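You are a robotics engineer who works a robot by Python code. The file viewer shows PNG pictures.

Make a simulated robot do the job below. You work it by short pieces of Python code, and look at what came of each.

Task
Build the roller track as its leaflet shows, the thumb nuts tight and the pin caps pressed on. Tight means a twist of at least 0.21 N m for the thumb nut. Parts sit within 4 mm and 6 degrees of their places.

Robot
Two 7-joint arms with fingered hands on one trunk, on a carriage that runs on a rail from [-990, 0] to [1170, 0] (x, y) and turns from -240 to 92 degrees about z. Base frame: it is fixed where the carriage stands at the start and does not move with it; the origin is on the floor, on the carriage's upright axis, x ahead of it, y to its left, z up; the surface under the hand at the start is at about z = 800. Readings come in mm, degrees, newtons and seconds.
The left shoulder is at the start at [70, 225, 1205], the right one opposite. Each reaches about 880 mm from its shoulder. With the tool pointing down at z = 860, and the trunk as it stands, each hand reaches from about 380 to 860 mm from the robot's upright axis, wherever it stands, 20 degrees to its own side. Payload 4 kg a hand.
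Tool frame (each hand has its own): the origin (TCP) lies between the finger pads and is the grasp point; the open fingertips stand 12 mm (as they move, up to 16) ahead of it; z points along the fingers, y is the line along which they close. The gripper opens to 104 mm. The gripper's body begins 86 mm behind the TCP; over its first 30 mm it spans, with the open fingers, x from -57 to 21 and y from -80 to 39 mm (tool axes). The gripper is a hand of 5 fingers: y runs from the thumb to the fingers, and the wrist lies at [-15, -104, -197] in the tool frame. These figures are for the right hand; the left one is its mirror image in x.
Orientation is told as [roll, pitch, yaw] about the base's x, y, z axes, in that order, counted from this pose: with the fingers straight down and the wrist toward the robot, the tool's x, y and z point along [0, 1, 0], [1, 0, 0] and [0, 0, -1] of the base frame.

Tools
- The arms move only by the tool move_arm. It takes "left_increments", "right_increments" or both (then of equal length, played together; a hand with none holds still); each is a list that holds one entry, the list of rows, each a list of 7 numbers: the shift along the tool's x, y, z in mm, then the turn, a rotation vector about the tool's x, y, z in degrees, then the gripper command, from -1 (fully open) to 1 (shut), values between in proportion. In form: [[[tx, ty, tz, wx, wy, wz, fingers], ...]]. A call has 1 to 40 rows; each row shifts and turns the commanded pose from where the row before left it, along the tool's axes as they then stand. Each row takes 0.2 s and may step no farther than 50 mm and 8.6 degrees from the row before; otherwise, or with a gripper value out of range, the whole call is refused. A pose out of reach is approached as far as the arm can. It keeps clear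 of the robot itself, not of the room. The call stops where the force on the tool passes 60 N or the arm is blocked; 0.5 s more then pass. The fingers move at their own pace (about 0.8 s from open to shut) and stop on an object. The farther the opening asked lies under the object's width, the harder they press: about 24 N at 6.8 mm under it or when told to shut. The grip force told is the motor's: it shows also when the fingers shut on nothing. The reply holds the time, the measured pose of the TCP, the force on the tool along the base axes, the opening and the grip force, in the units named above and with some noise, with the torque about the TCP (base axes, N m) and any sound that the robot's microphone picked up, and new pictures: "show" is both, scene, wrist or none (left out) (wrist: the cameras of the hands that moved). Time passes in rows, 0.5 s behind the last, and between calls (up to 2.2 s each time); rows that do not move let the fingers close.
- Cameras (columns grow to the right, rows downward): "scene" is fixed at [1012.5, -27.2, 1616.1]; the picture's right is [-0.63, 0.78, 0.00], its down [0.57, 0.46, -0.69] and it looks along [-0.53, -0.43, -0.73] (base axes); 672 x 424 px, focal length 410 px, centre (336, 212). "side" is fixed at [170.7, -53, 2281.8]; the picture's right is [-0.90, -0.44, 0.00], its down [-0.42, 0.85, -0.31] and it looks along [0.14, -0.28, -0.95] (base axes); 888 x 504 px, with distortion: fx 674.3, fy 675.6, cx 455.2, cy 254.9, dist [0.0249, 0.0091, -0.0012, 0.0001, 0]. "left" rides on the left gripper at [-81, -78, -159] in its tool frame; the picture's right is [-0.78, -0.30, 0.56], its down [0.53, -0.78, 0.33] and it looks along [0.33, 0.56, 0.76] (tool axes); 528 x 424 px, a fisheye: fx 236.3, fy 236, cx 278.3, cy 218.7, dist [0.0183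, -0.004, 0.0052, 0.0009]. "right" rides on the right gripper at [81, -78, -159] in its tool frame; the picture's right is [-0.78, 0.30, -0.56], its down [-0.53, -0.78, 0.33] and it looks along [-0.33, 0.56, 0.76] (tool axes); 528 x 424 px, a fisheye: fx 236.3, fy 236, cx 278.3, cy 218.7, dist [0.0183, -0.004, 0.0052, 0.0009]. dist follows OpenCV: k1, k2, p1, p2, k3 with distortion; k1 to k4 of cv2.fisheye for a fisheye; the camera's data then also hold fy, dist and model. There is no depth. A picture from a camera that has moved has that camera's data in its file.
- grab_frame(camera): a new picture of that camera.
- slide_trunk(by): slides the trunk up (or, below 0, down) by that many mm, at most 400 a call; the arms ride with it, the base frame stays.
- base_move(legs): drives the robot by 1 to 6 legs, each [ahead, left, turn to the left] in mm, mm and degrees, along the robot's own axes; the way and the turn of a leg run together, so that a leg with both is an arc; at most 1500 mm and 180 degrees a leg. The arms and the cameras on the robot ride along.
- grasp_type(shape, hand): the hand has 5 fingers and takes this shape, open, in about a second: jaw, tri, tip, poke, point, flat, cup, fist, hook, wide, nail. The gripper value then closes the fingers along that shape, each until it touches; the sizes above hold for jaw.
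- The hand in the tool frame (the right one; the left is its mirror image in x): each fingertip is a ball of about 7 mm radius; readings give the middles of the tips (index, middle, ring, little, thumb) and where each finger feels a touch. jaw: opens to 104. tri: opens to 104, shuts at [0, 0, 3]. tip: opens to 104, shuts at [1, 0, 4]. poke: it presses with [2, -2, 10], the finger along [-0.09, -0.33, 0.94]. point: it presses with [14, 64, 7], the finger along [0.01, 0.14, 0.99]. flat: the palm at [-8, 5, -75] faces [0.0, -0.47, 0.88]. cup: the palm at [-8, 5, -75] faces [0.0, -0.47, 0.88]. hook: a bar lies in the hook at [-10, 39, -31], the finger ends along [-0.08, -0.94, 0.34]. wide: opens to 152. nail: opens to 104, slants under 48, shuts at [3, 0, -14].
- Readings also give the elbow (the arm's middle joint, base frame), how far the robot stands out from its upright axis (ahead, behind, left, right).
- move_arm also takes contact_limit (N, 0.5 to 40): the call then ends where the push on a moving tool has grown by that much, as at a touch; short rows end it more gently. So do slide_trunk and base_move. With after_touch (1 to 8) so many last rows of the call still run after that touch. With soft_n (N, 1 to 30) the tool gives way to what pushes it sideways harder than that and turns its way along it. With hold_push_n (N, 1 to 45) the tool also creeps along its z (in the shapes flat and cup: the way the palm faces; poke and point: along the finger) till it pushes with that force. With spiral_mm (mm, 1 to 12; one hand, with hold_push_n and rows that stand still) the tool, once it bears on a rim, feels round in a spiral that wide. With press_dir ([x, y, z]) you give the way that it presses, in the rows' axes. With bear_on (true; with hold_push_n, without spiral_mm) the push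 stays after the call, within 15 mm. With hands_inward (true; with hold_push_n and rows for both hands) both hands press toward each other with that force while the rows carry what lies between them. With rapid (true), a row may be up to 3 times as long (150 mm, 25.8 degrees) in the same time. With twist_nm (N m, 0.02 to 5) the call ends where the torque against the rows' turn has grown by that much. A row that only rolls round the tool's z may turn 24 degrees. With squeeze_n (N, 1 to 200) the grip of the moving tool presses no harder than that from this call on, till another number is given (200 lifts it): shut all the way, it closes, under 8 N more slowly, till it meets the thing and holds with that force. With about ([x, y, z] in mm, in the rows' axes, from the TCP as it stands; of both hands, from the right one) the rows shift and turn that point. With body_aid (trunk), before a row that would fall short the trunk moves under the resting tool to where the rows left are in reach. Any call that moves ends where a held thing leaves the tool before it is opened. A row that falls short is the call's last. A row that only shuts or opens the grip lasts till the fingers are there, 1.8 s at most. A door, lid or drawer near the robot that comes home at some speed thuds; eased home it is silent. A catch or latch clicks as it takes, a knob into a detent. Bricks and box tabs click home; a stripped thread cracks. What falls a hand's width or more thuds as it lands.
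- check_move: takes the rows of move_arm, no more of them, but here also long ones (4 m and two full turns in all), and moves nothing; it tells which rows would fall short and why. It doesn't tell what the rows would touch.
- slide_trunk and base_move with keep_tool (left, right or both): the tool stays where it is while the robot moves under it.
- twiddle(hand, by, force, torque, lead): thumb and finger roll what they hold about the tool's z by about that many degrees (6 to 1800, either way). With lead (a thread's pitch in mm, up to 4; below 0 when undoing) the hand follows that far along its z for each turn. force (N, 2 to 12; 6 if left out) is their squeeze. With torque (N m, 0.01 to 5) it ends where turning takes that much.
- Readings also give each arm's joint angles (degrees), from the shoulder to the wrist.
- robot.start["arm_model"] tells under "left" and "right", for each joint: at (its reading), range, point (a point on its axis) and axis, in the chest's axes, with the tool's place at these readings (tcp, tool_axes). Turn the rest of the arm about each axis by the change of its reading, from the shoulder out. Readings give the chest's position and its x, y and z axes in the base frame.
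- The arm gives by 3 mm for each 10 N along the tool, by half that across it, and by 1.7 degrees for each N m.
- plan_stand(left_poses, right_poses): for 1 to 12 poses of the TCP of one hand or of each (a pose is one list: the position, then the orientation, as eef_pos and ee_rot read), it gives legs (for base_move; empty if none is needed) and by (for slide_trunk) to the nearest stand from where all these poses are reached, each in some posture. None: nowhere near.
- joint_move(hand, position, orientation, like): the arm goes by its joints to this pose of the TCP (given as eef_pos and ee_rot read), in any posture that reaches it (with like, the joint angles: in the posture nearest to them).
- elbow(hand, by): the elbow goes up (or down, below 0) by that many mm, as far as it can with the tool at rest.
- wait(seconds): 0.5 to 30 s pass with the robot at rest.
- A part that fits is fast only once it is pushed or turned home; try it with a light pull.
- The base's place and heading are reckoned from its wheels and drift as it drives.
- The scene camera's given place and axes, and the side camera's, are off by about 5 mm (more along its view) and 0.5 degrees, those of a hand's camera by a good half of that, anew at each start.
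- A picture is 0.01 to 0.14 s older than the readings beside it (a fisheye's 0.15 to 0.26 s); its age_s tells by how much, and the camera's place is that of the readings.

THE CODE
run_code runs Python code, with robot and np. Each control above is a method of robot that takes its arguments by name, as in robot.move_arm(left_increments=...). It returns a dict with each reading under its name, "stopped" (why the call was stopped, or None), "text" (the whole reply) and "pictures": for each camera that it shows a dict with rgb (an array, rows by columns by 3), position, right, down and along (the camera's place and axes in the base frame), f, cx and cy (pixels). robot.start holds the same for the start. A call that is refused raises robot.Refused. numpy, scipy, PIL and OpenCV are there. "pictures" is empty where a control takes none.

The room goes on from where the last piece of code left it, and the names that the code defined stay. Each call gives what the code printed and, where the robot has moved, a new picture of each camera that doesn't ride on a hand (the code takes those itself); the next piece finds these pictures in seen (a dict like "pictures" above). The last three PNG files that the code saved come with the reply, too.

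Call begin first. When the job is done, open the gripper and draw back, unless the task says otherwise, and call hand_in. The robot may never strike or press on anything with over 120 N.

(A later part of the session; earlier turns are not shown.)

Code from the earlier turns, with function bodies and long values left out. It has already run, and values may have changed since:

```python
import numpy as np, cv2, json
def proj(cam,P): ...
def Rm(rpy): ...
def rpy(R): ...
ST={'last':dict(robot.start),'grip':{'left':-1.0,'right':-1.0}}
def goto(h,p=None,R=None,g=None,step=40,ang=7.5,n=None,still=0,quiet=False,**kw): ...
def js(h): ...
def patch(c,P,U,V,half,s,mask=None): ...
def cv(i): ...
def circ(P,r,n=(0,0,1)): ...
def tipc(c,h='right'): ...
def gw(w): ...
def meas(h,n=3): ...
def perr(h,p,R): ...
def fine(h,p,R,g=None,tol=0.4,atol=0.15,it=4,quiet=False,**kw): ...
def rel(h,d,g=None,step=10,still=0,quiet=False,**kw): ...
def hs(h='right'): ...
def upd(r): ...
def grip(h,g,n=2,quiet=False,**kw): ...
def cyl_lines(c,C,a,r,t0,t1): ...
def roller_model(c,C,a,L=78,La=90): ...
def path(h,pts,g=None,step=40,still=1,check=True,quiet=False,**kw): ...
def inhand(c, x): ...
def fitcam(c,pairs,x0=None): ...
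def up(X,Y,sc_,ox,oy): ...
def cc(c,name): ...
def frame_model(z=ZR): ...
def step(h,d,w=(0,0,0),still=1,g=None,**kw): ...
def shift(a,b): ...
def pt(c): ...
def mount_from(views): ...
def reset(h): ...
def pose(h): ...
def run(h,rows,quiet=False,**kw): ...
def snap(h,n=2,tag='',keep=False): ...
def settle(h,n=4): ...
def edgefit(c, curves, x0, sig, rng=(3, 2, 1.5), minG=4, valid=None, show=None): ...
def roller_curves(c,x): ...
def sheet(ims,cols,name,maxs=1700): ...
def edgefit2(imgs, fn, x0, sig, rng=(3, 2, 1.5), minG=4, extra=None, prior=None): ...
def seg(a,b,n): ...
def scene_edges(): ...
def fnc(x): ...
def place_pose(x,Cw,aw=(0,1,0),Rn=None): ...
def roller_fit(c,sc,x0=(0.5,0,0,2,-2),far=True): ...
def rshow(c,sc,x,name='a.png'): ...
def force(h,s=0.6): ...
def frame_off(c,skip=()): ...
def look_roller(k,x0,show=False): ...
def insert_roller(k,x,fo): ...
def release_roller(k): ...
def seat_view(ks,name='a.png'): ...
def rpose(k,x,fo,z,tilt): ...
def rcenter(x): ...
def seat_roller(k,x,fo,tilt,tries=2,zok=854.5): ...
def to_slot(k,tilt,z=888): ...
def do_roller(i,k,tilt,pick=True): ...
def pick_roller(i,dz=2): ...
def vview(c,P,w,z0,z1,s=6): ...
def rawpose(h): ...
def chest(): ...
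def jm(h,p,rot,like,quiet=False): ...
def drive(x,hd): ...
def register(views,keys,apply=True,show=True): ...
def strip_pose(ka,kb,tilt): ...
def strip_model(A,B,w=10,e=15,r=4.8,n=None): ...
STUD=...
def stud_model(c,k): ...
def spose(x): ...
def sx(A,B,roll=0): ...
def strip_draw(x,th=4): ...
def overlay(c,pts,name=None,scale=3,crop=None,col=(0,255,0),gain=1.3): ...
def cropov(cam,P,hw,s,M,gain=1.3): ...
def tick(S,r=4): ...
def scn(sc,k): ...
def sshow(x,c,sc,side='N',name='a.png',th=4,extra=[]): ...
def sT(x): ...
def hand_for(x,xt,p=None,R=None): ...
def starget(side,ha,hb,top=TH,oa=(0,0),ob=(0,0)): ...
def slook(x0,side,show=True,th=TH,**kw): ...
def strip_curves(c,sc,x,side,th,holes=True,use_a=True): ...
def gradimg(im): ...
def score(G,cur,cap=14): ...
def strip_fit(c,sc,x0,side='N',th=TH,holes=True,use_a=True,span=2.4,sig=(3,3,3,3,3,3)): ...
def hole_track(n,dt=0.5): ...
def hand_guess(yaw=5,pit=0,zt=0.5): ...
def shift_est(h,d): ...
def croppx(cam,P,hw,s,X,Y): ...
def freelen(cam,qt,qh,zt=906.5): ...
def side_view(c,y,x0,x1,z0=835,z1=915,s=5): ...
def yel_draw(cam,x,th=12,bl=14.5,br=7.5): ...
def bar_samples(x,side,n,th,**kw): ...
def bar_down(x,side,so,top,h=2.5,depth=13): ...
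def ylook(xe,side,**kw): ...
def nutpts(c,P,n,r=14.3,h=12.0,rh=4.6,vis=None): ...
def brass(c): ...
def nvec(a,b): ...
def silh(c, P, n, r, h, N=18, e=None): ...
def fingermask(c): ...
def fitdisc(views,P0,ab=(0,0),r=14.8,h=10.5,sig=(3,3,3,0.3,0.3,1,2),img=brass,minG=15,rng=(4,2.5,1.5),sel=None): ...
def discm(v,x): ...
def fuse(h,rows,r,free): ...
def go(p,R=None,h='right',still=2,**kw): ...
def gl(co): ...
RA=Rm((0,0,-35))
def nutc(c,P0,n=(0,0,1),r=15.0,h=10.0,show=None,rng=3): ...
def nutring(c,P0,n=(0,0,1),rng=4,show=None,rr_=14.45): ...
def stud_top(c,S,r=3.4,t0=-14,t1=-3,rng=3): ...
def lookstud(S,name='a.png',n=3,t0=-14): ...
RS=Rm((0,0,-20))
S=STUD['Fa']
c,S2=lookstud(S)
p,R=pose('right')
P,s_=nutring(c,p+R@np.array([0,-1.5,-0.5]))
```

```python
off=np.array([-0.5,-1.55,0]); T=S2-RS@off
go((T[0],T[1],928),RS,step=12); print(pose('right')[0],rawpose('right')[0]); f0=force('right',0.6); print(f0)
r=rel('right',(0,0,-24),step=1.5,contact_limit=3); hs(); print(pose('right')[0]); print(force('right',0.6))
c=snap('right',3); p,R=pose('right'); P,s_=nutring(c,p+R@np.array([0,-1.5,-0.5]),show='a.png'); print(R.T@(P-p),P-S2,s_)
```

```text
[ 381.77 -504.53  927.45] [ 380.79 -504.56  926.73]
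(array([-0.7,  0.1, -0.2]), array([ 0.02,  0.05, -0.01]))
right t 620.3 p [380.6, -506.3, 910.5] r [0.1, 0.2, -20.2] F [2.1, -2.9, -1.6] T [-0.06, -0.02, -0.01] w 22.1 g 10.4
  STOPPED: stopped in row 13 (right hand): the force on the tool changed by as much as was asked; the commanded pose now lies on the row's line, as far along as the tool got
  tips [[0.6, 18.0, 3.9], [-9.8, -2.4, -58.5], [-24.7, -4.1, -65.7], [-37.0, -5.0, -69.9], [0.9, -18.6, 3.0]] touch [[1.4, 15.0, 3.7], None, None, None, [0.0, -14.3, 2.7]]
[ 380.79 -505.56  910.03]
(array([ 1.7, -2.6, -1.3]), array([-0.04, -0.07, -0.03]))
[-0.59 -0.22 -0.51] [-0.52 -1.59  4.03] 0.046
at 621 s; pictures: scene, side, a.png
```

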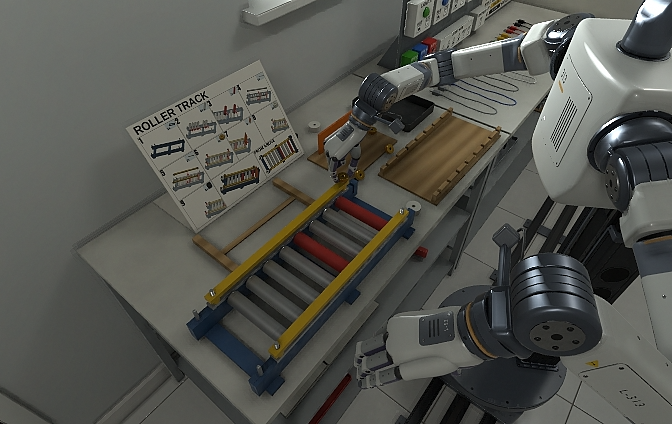

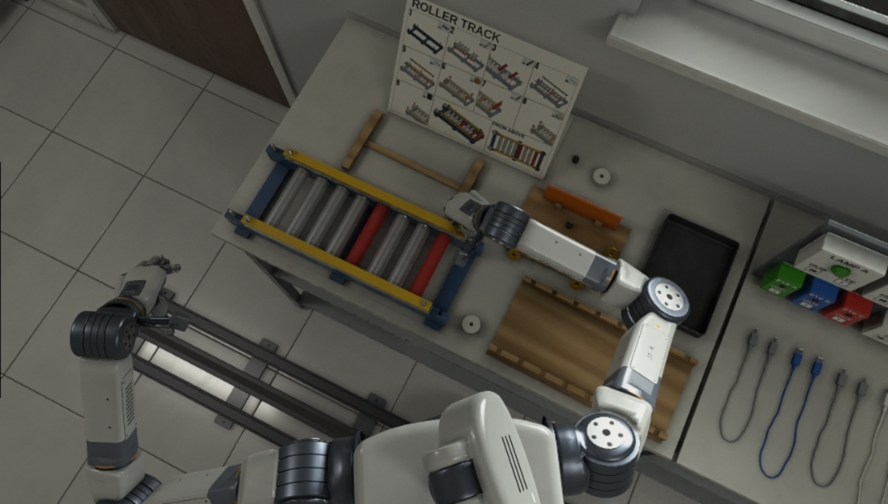

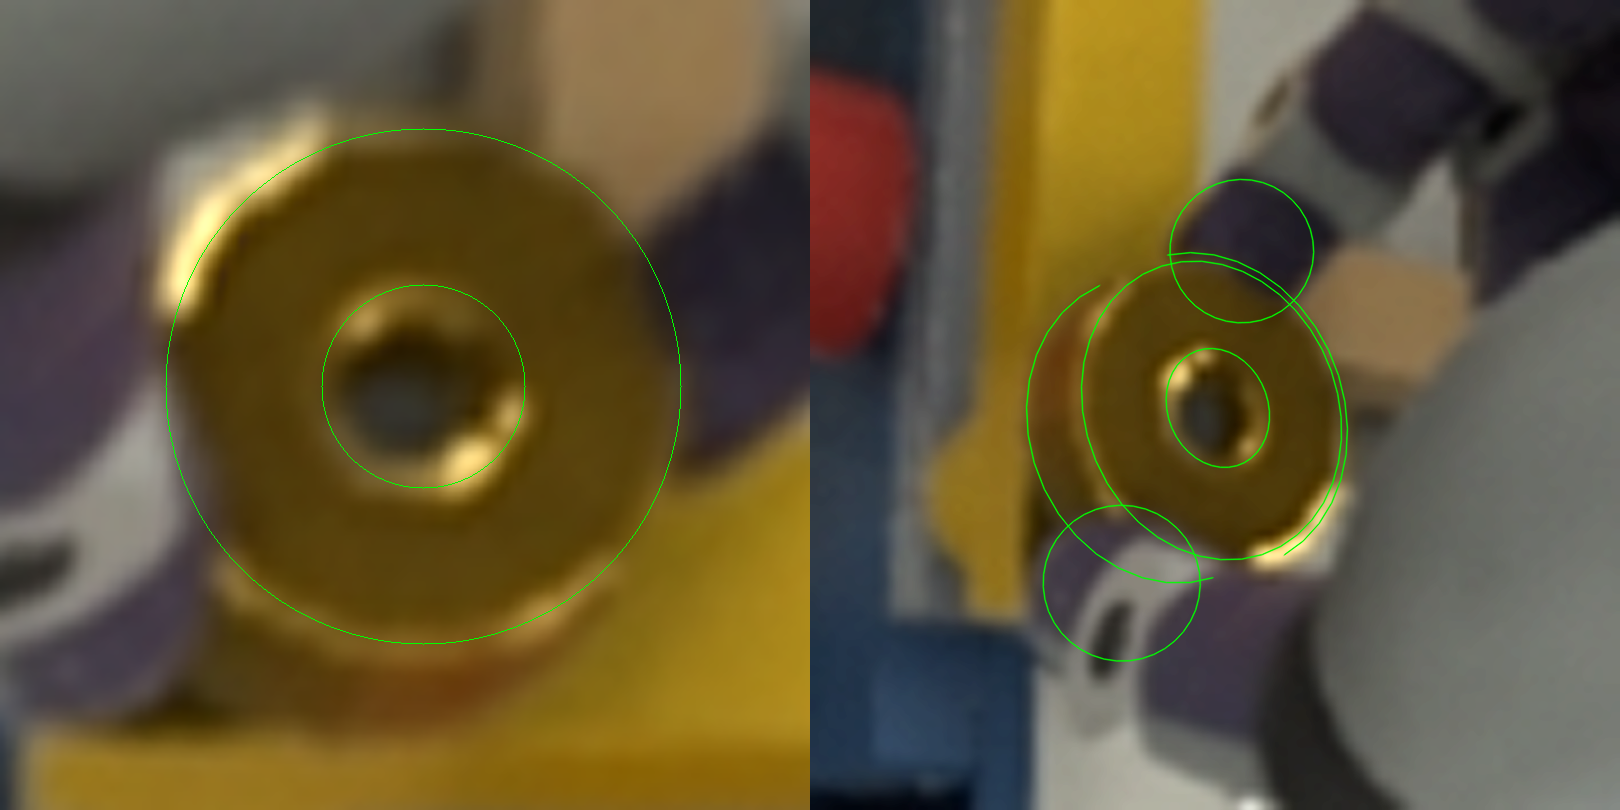

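```python
step('right',(0.3,-0.5,0),still=2); print(force('right',0.6))
cb=snap('right',2)
r=upd(robot.twiddle(hand='right',by=360,force=8,torque=0.1,lead=1.25)); reset('right')
print(r['text'])
c=snap('right',3); p,R=pose('right'); P,s_=nutring(c,p+R@np.array([0,0,-0.5]),show='a.png'); print(R.T@(P-p),P-S2,s_)
```

```text
(array([ 0.3,  0.6, -1.6]), array([-0.02, -0.02,  0.  ]))
time_s: 640.8
left_eef_pos: [767.7, -93.6, 1081.5]
left_ee_rot: [0.0, 0.0, -59.5]
left_force: [0.0, -0.1, 0.1]
left_ft_torque: [0.04, 0.02, -0.03]
left_width: 103.8
left_grasp_force: 0.1
left_shape: jaw
left_fingertips: [[-6.1, 58.5, 3.2], [11.3, 59.1, 4.1], [26.8, 60.1, 0.3], [42.9, 57.1, -18.6], [0.5, -59.3, 1.6]]
left_joint angles: [-17.8, 66.3, 51.0, 118.5, 75.5, -91.0, 9.1]
left_elbow: [628.5, 242.5, 1086.4]
right_eef_pos: [380.8, -506.2, 910.7]
right_ee_rot: [0.0, 0.2, -20.2]
right_force: [-1.0, -0.3, -0.7]
right_ft_torque: [0.0, -0.02, 0.0]
right_width: 31.1
right_grasp_force: 0.0
right_shape: tip
right_fingertips: [[4.0, 21.5, 4.4], [-9.1, -2.9, -51.0], [-24.7, -5.9, -60.4], [-36.8, -6.2, -65.1], [-3.5, -22.6, 2.0]]
right_joint angles: [55.8, 32.4, -62.5, 103.5, 49.6, -68.6, 23.0]
right_elbow: [-34.7, -476.4, 1047.8]
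trunk travel left (down, up): [-700.0, 240.0]
robot x, y, heading: [137.3, -2.2, -59.4]
stands out: [751.0, 797.0, 1142.0, 1221.0]
chest position: [136.5, 0.2, 1205.0]
chest axes: [[0.5117, -0.8592, 0.0], [0.8592, 0.5117, 0.0], [0.0, 0.0, 1.0]]
fingers rolled: 359.0
strokes: 9
[-0.28 -1.49 -0.49] [-1.41 -0.75  4.23] 0.054
at 641 s; pictures: scene, side, a.png
```

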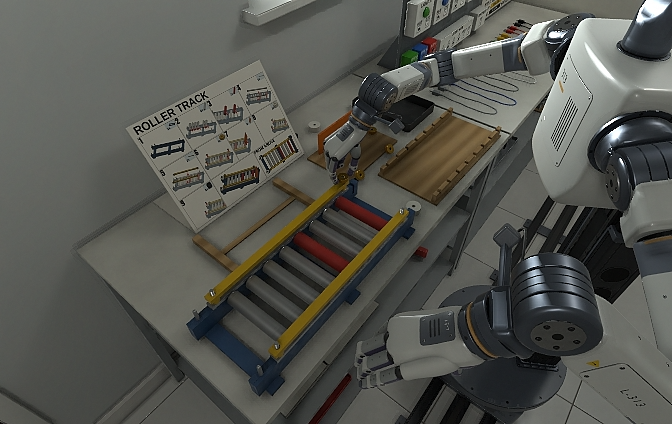

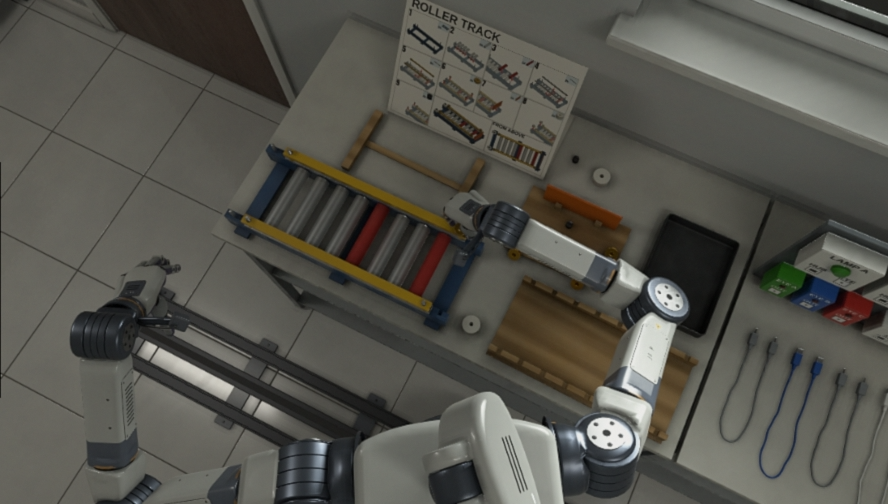

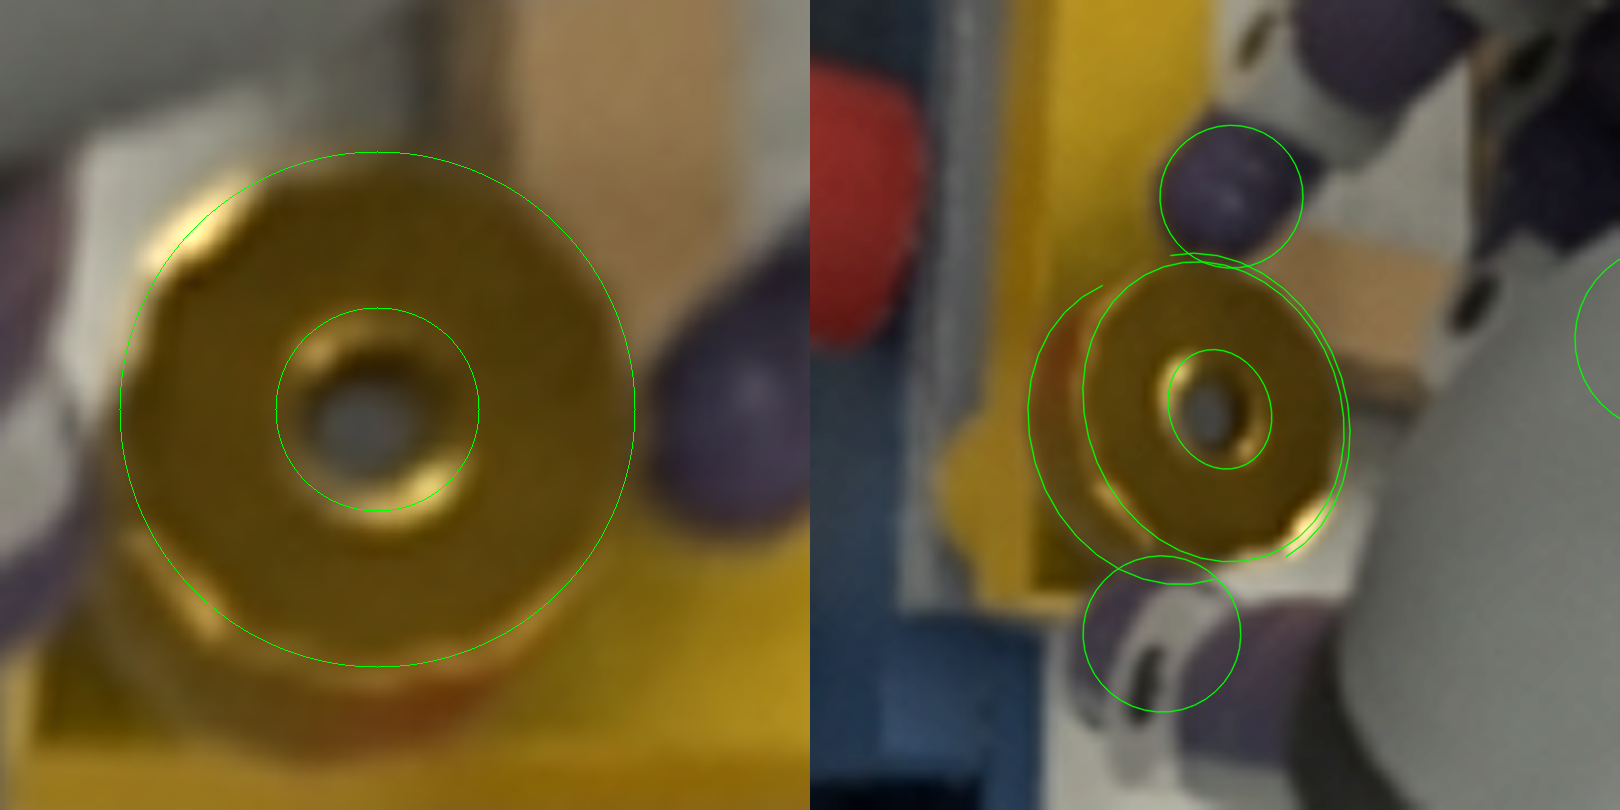

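```python
ST['grip']['right']=gw(31.1)
def short(r,h='right'):
    skip=('left_','trunk','robot x','stands','chest','right_elbow','right_shape')
    print(' | '.join(l for l in r['text'].split('\n') if not l.startswith(skip)))
r=step('right',(0,0,-1.5),g=gw(36),still=1)
r=upd(robot.twiddle(hand='right',by=1080,force=8,torque=0.1,lead=1.5)); reset('right'); short(r)
c=snap('right',3); p,R=pose('right'); P,s_=nutring(c,np.r_[S2[:2]+[-0.4,-1.5],906.5],show='a.png'); print(R.T@(P-p),P-S2,s_)
```

```text
time_s: 685.5 | right_eef_pos: [379.6, -505.0, 906.1] | right_ee_rot: [0.0, 0.2, -20.2] | right_force: [0.2, -0.2, 0.1] | right_mean force: [-0.21, -0.09, 0.08] | right_ft_torque: [0.04, -0.02, 0.01] | right_width: 34.5 | right_grasp_force: 0.1 | right_fingertips: [[0.2, 23.9, 3.1], [-8.1, -3.6, -49.9], [-25.2, -5.6, -58.6], [-35.5, -7.7, -64.6], [0.1, -24.1, 2.8]] | right_joint angles: [55.3, 32.4, -62.7, 103.3, 49.1, -68.1, 22.9] | fingers rolled: 829.0 | strokes: 21 | stopped: the twist at the wrist rose to the torque asked for
[-0.39 -1.23 -0.87] [-2.4   0.25  0.  ] 0.056
at 685 s; pictures: scene, side, a.png
```

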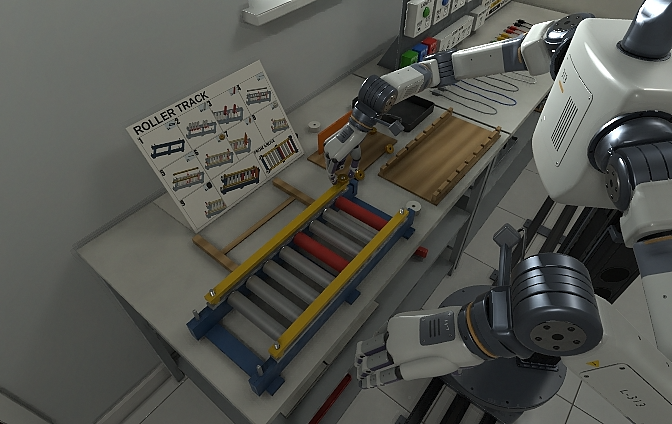

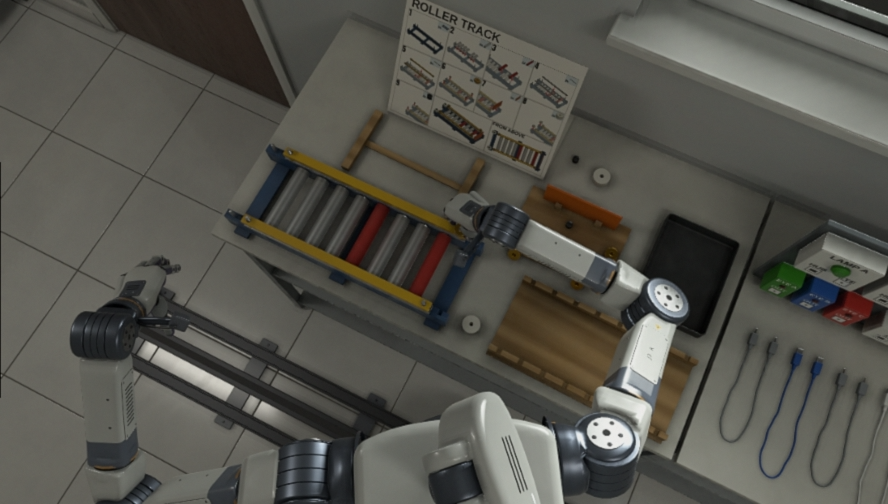

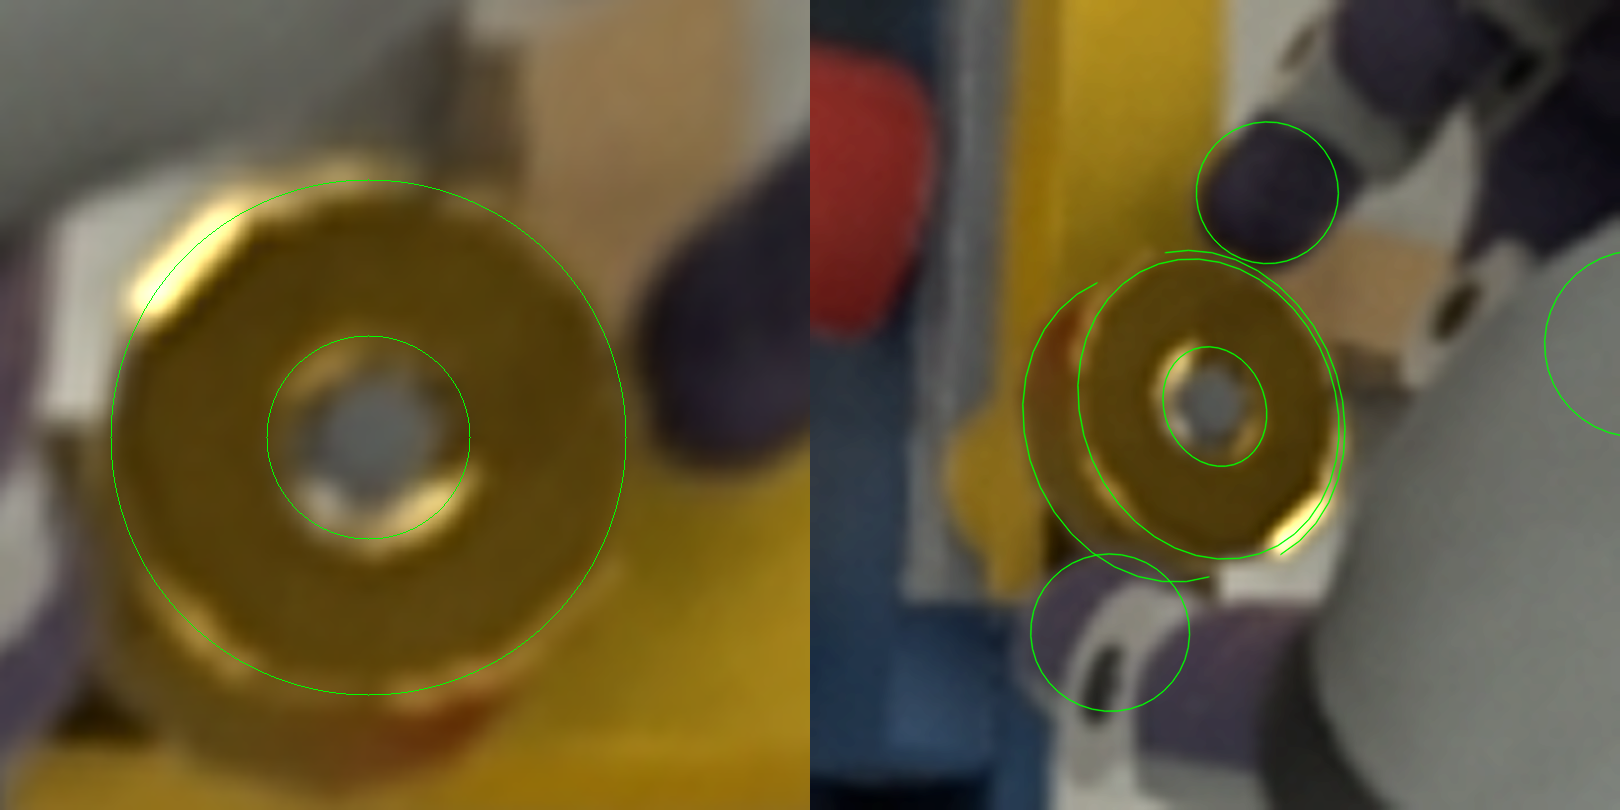

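```python
def tq(n=3,h='right'):
    T=[];F=[]
    for i in range(n):
        r=upd(robot.wait(seconds=0.5)); T.append(r[h+'_ft_torque']); F.append(r.get(h+'_mean force',r[h+'_force']))
    return np.mean(F,0),np.mean(T,0)
ST['grip']['right']=gw(34.5)
print('zero',tq(4))
r=grip('right',1,3,squeeze_n=22); hs(); print(tq(2))
tot=0
for i in range(12):
    r=step('right',(0,0,0),(0,0,-3),still=2); tot+=3
    F,T=tq(2); print(tot,'F',F.round(1),'T',T.round(3),'w',r['right_width'],ST['last']['right_fingertips'][0],ST['last']['right_fingertips'][4],[ (k,r[k]) for k in r if 'sound' in k or 'heard' in k])
    if T[2]>0.27 or np.linalg.norm(F)>10: break
c=snap('right',3); p,R=pose('right'); P,s_=nutring(c,P,show='a.png'); print(R.T@(P-p),P-S2,s_)
```

```text
zero (array([-0.14, -0.11, -0.1 ]), array([ 0.  , -0.01,  0.01]))
right t 689.0 p [378.4, -505.7, 907.3] r [0.0, 0.2, -20.3] F [-2.0, -2.0, 0.3] T [-0.02, -0.04, -0.12] w 23.2 g 21.8
  tips [[4.3, 18.0, 4.4], [-9.2, -2.8, -53.5], [-24.8, -7.6, -60.8], [-35.8, -8.2, -66.7], [0.2, -18.3, 3.9]] touch [[3.0, 13.8, 3.9], None, None, None, [0.9, -13.5, 2.9]]
(array([-2.14, -2.07,  0.17]), array([-0.01, -0.03, -0.08]))
3 F [-1.9 -1.1 -0.1] T [-0.01 -0.01  0.15] w 22.2 [0.1, 19.1, 4.5] [0.7, -19.0, 2.7] []
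6 F [-1.7 -1.4  0. ] T [-0.01  0.04  0.15] w 21.7 [0.1, 19.1, 4.5] [0.7, -19.0, 2.7] []
9 F [-0.5 -0.4 -0.2] T [ 0.01 -0.01  0.14] w 21.7 [0.8, 17.4, 3.9] [-0.8, -19.6, 3.4] []
12 F [-1.3 -1.   0.5] T [-0.02 -0.01  0.1 ] w 21.8 [4.6, 17.7, 4.4] [0.9, -19.6, 2.5] []
15 F [-2.9 -1.4  0.5] T [-0.01 -0.02  0.15] w 21.5 [0.4, 17.9, 3.4] [0.9, -19.6, 2.5] []
18 F [-2.1 -1.4  0.3] T [ 0.   -0.01  0.18] w 21.5 [1.5, 17.6, 4.0] [-0.2, -18.7, 3.0] []
21 F [-3.7 -2.2  0.6] T [-0.01  0.01  0.03] w 21.4 [2.5, 17.9, 4.3] [0.7, -19.3, 2.7] []
24 F [-4.4 -2.  -0.1] T [-0.04 -0.01  0.08] w 22.6 [3.5, 18.4, 3.6] [3.5, -19.0, 3.5] []
27 F [-3.2 -1.   0.1] T [0.03 0.   0.2 ] w 21.3 [1.2, 18.4, 4.7] [3.0, -19.4, 3.2] []
30 F [-1.8 -1.   0.2] T [-0.01  0.01  0.2 ] w 21.1 [1.2, 18.4, 4.7] [1.1, -19.4, 3.5] []
33 F [ 0.   0.2 -0. ] T [-0.01 -0.01  0.21] w 21.1 [1.2, 18.4, 4.7] [0.0, -18.8, 3.2] []
36 F [0.2 0.1 0.2] T [-0.01 -0.03  0.29] w 21.2 [1.2, 18.4, 4.7] [0.7, -18.9, 2.6] []
[-0.55 -0.7  -0.7 ] [-1.4  0.   0. ] 0.038
at 712 s; pictures: scene, side, a.png
```

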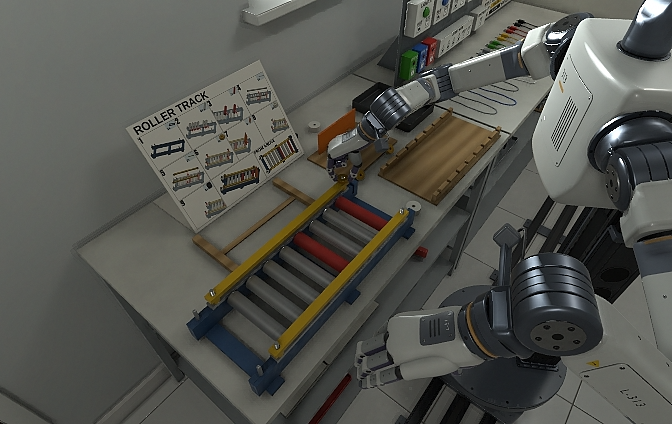

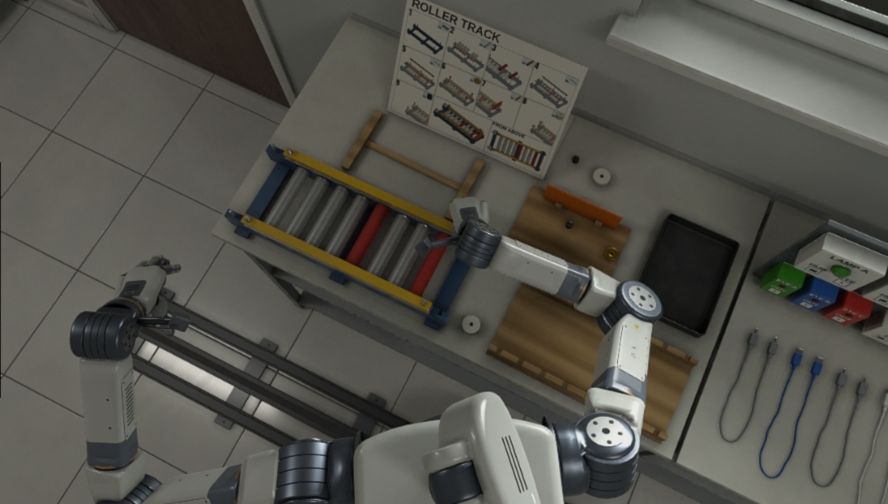

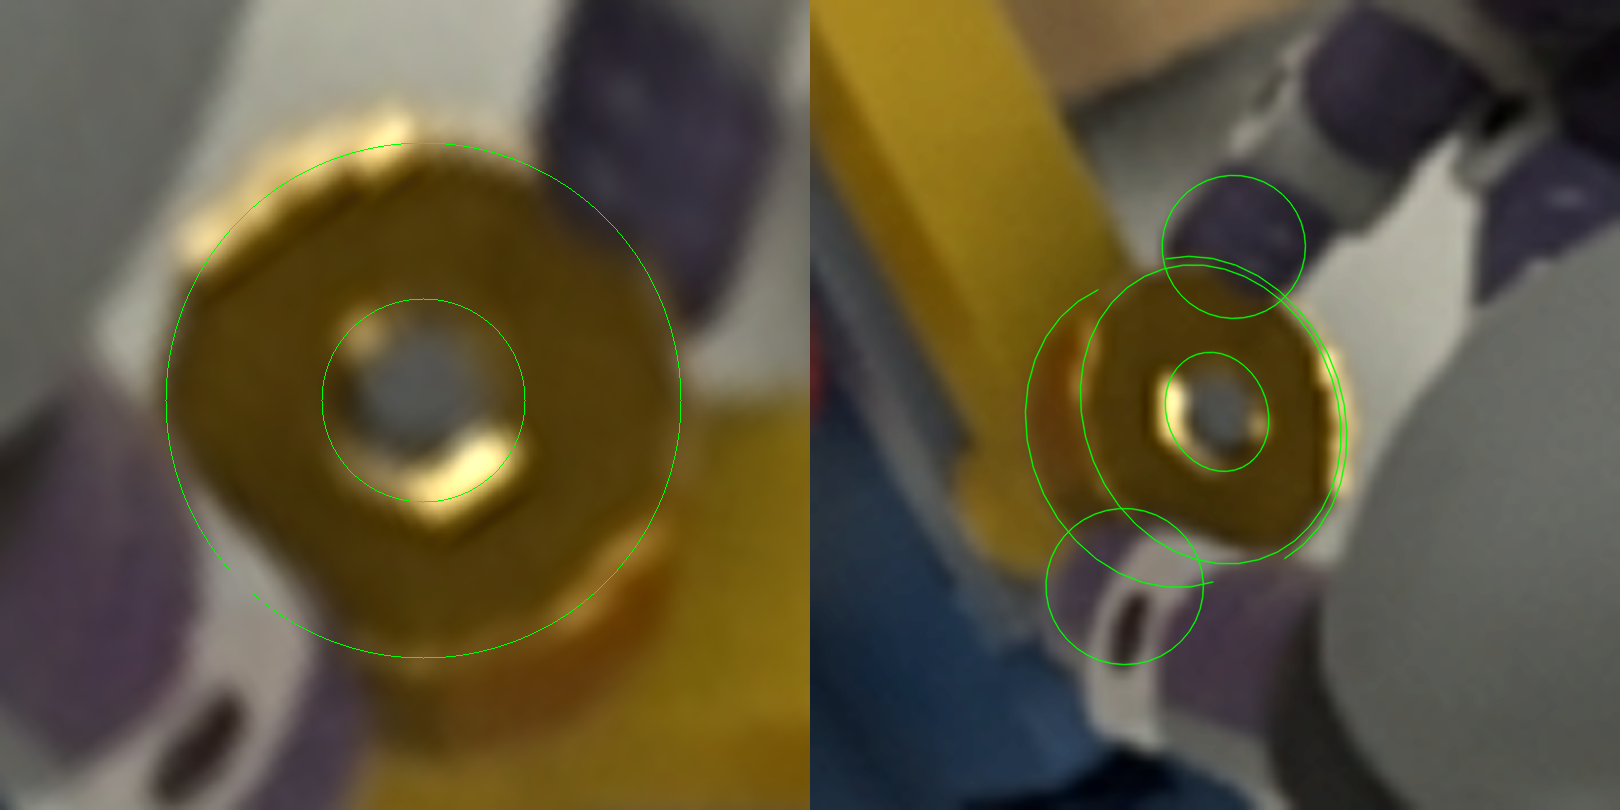

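```python
for i in range(3):
    Ts=[tq(1)[1][2] for k in range(4)]; print(np.round(Ts,2),ST['last']['right_mean force'],ST['last']['right_fingertips'][0],ST['last']['right_fingertips'][4])
    if np.mean(Ts)>0.275: break
    r=step('right',(0,0,0),(0,0,-2.5),still=1)
print(rpy(pose('right')[1])); js('right')
```

```text
[0.28 0.32 0.3  0.29] [-0.9, -0.62, -0.05] [1.2, 18.4, 4.7] [0.7, -18.9, 2.6]
[  0.21  -0.06 -55.74]
right q [52.0, 24.7, -61.7, 106.4, 26.0, -89.2, 59.7] elbow [1.8, -459.9, 1019.5]
at 714 s; pictures: scene, side
```

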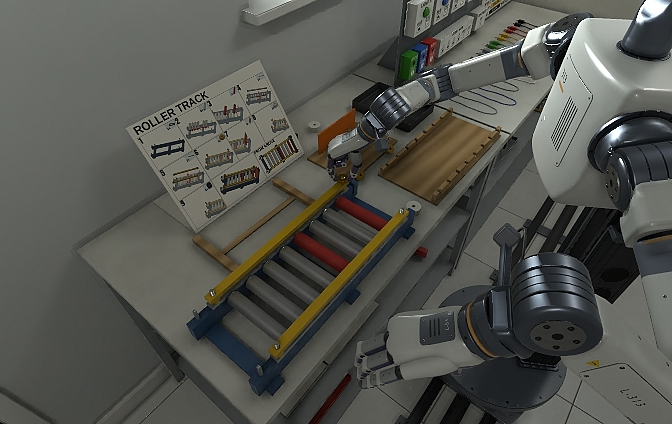

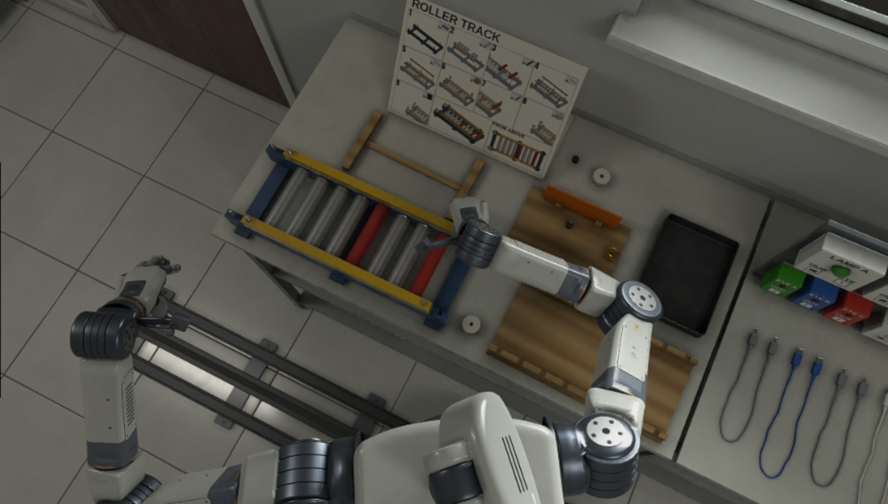

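```python
r=grip('right',gw(50),3); reset('right')
p,R=pose('right'); r=rel('right',(0,0,55),step=15,still=2)
c=snap('right',2); i1=cropov(c,STUD['Fa'],60,6,[],gain=1.5)
PB=np.array([59.6,-631.3,822])
r=path('right',[((PB[0]+60,PB[1]+40,960),RA),((PB[0],PB[1],900),RA),((PB[0],PB[1],845),RA)],step=30,still=3); js('right')
r=upd(robot.wait(seconds=1.5))
c=snap('right',2); P,s_=nutring(c,PB,show='a.png'); print(P,s_)
sheet([i1,cropov(c,PB,120,3,[],gain=1.5)],2,'b.png')
```

```text
right t 715.2 p [380.8, -505.1, 906.0] r [0.3, 0.1, -56.0] F [0.1, -0.2, 0.3] T [-0.04, 0.03, 0.03] w 49.4 g 0.0
right t 716.6 p [381.6, -505.0, 959.8] r [0.3, 0.1, -56.0] F [-0.1, -0.6, -0.3] T [-0.01, -0.02, 0.02] w 49.3 g 0.1
right t 720.5 p [59.1, -631.4, 844.7] r [-0.1, -0.4, -35.0] F [0.3, -0.1, -0.2] T [0.02, 0.0, -0.01] w 49.3 g 0.1
right q [27.3, 77.0, -46.5, 103.6, 74.4, -37.7, -0.9] elbow [-275.7, -388.1, 1131.1]
[  59.85 -629.55  822.  ] 0.053
at 722 s; pictures: scene, side, a.png, b.png
```

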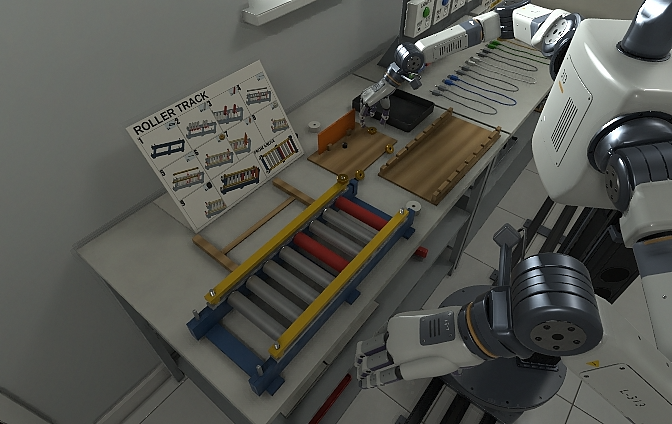

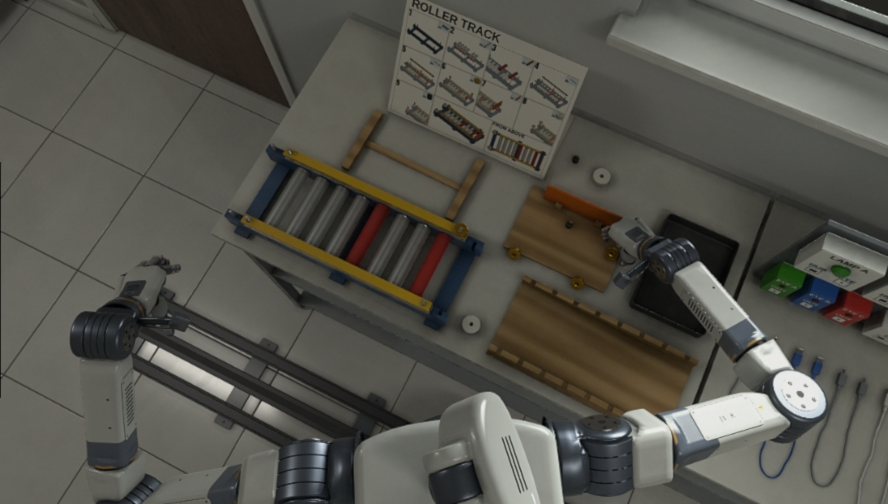

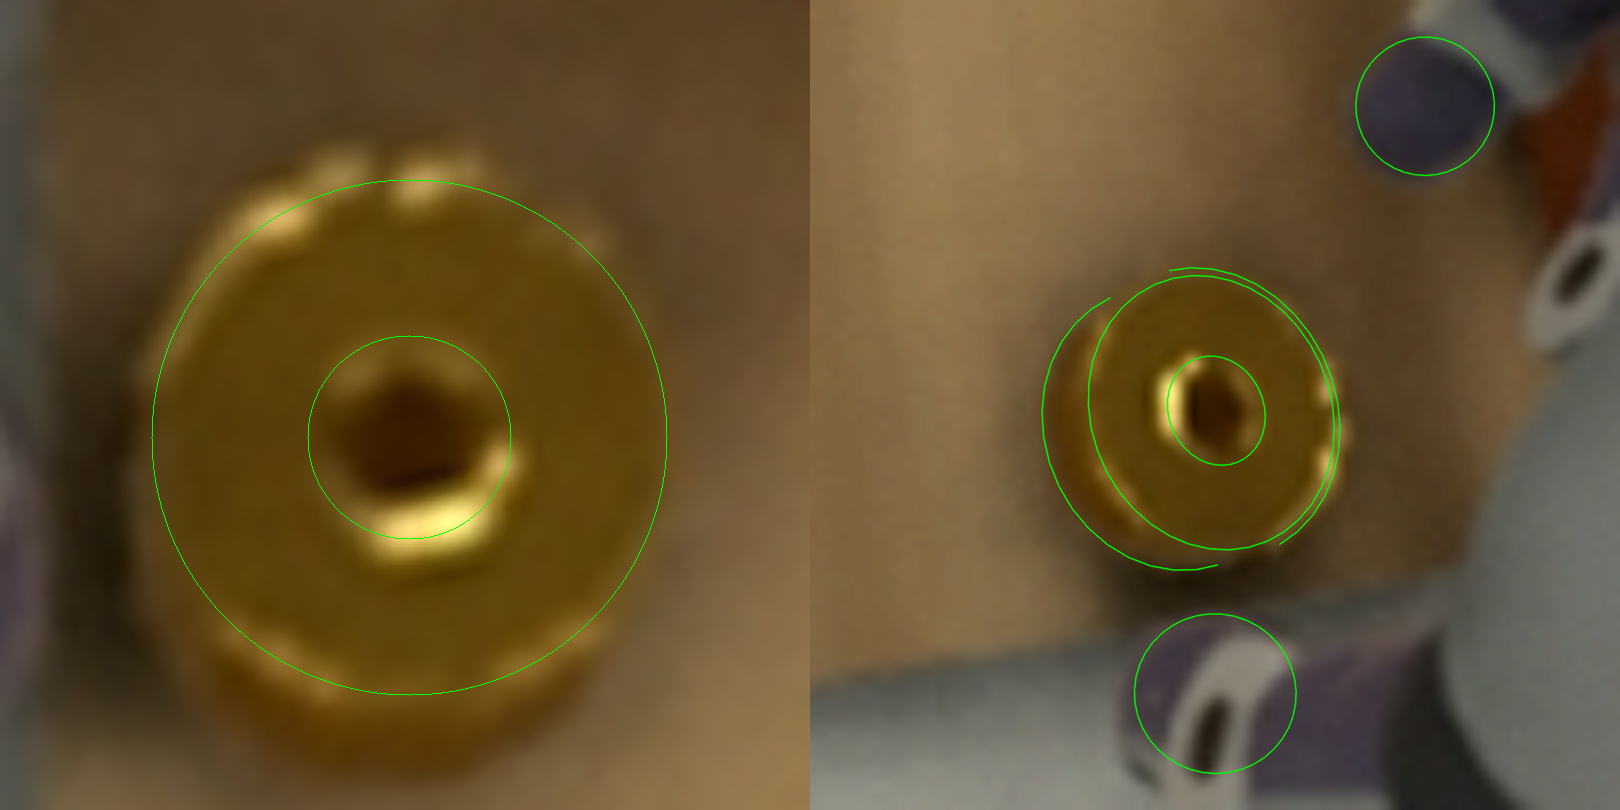

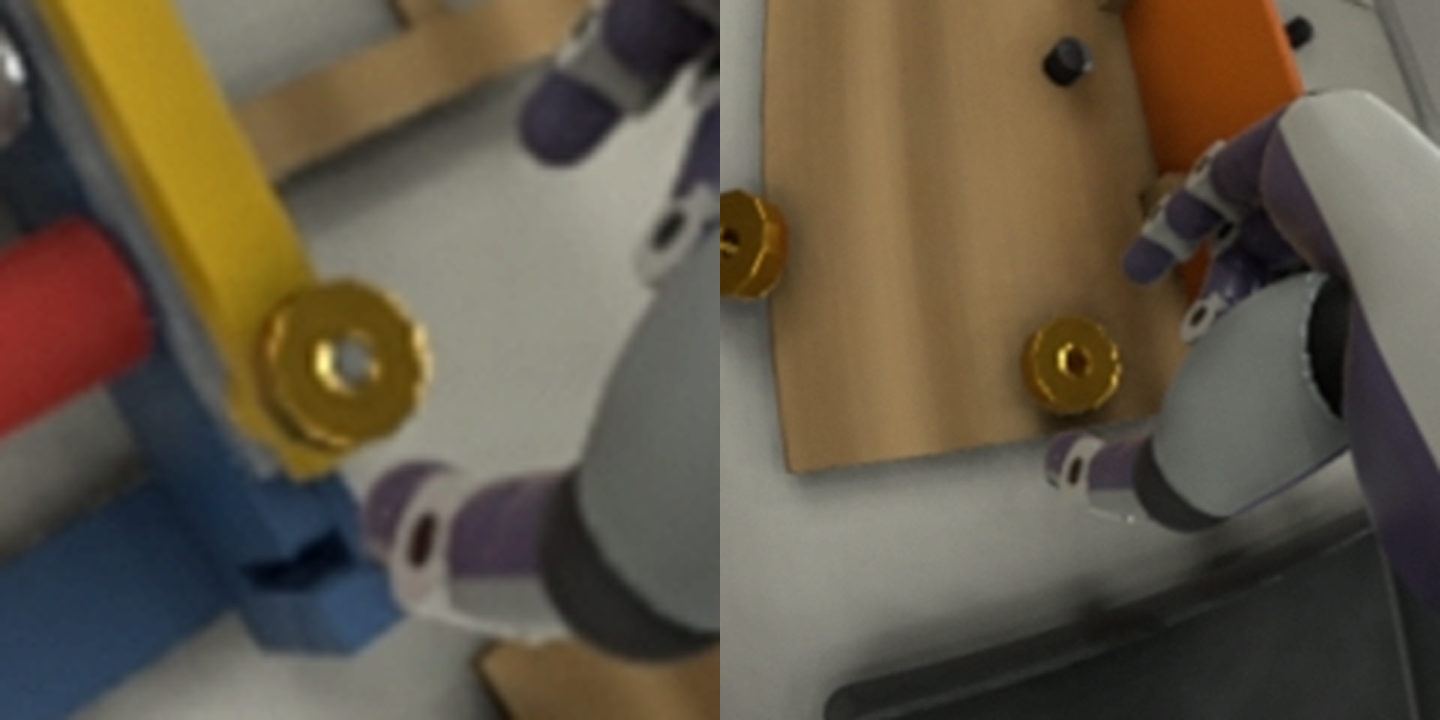

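```python
def pick_nut(P,R,n=(0,0,1),lift=35,dz=0.5,sq=10):
    n=np.array(n,float); n/=np.linalg.norm(n)
    T=P+R@np.array([0,0.8,0])
    go(T+n*14,R,step=12)
    r=goto('right',T-n*dz,R,step=3,still=1,quiet=True,contact_limit=3)
    if r.get('stopped'): print('touch on the way down',pose('right')[0]); hs(); return None
    c=snap('right',2); P2,s_=nutring(c,P,n); p,Rr=pose('right'); e=Rr.T@(P2-p); print('in tool',e,s_)
    if s_<0.03 or np.linalg.norm(e[:2])>4: nutring(c,P,n,show='a.png'); return None
    step('right',Rr@np.array([e[0]+0.0,e[1]+1.0,0]),still=1)
    r=grip('right',1,3,quiet=True,squeeze_n=sq); hs()
    r=rel('right',n*lift,step=8,still=2); hs()
    return held()
def held(name='a.png'):
    c=snap('right',3); p,R=pose('right'); P,s_=nutring(c,p+R@np.array([0,-1,-0.5]),-R[:,2],show=name); e=R.T@(P-p); print('held at',e,s_); return e
off=pick_nut(P,RA)
```

```text
!! OFF by [-1.3 -2.9  1.6] [ 0.1  0.2 -0. ] F [0.1, -0.4, 0.9] t 722.7
in tool [-0.55 -2.35 -0.59] 0.066
  tips [[0.3, 15.8, 4.5], [-8.2, -3.6, -56.3], [-25.1, -6.4, -64.1], [-36.9, -6.9, -68.3], [-0.2, -21.1, 2.8]] touch [[0.4, 10.9, 3.9], None, None, None, [-0.9, -16.9, 2.8]]
right t 729.6 p [59.9, -631.1, 858.8] r [0.0, 0.1, -35.0] F [-0.8, -0.2, -1.4] T [0.0, -0.01, 0.0] w 20.1 g 10.1
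  tips [[0.3, 15.8, 4.5], [-8.0, -2.0, -58.4], [-24.5, -5.0, -65.2], [-36.8, -5.2, -70.3], [-0.2, -21.1, 2.8]] touch [[0.0, 10.6, 4.7], None, None, None, [0.1, -16.5, 3.0]]
held at [-0.12 -3.36 -0.5 ] 0.047
at 730 s; pictures: scene, side, a.png
```

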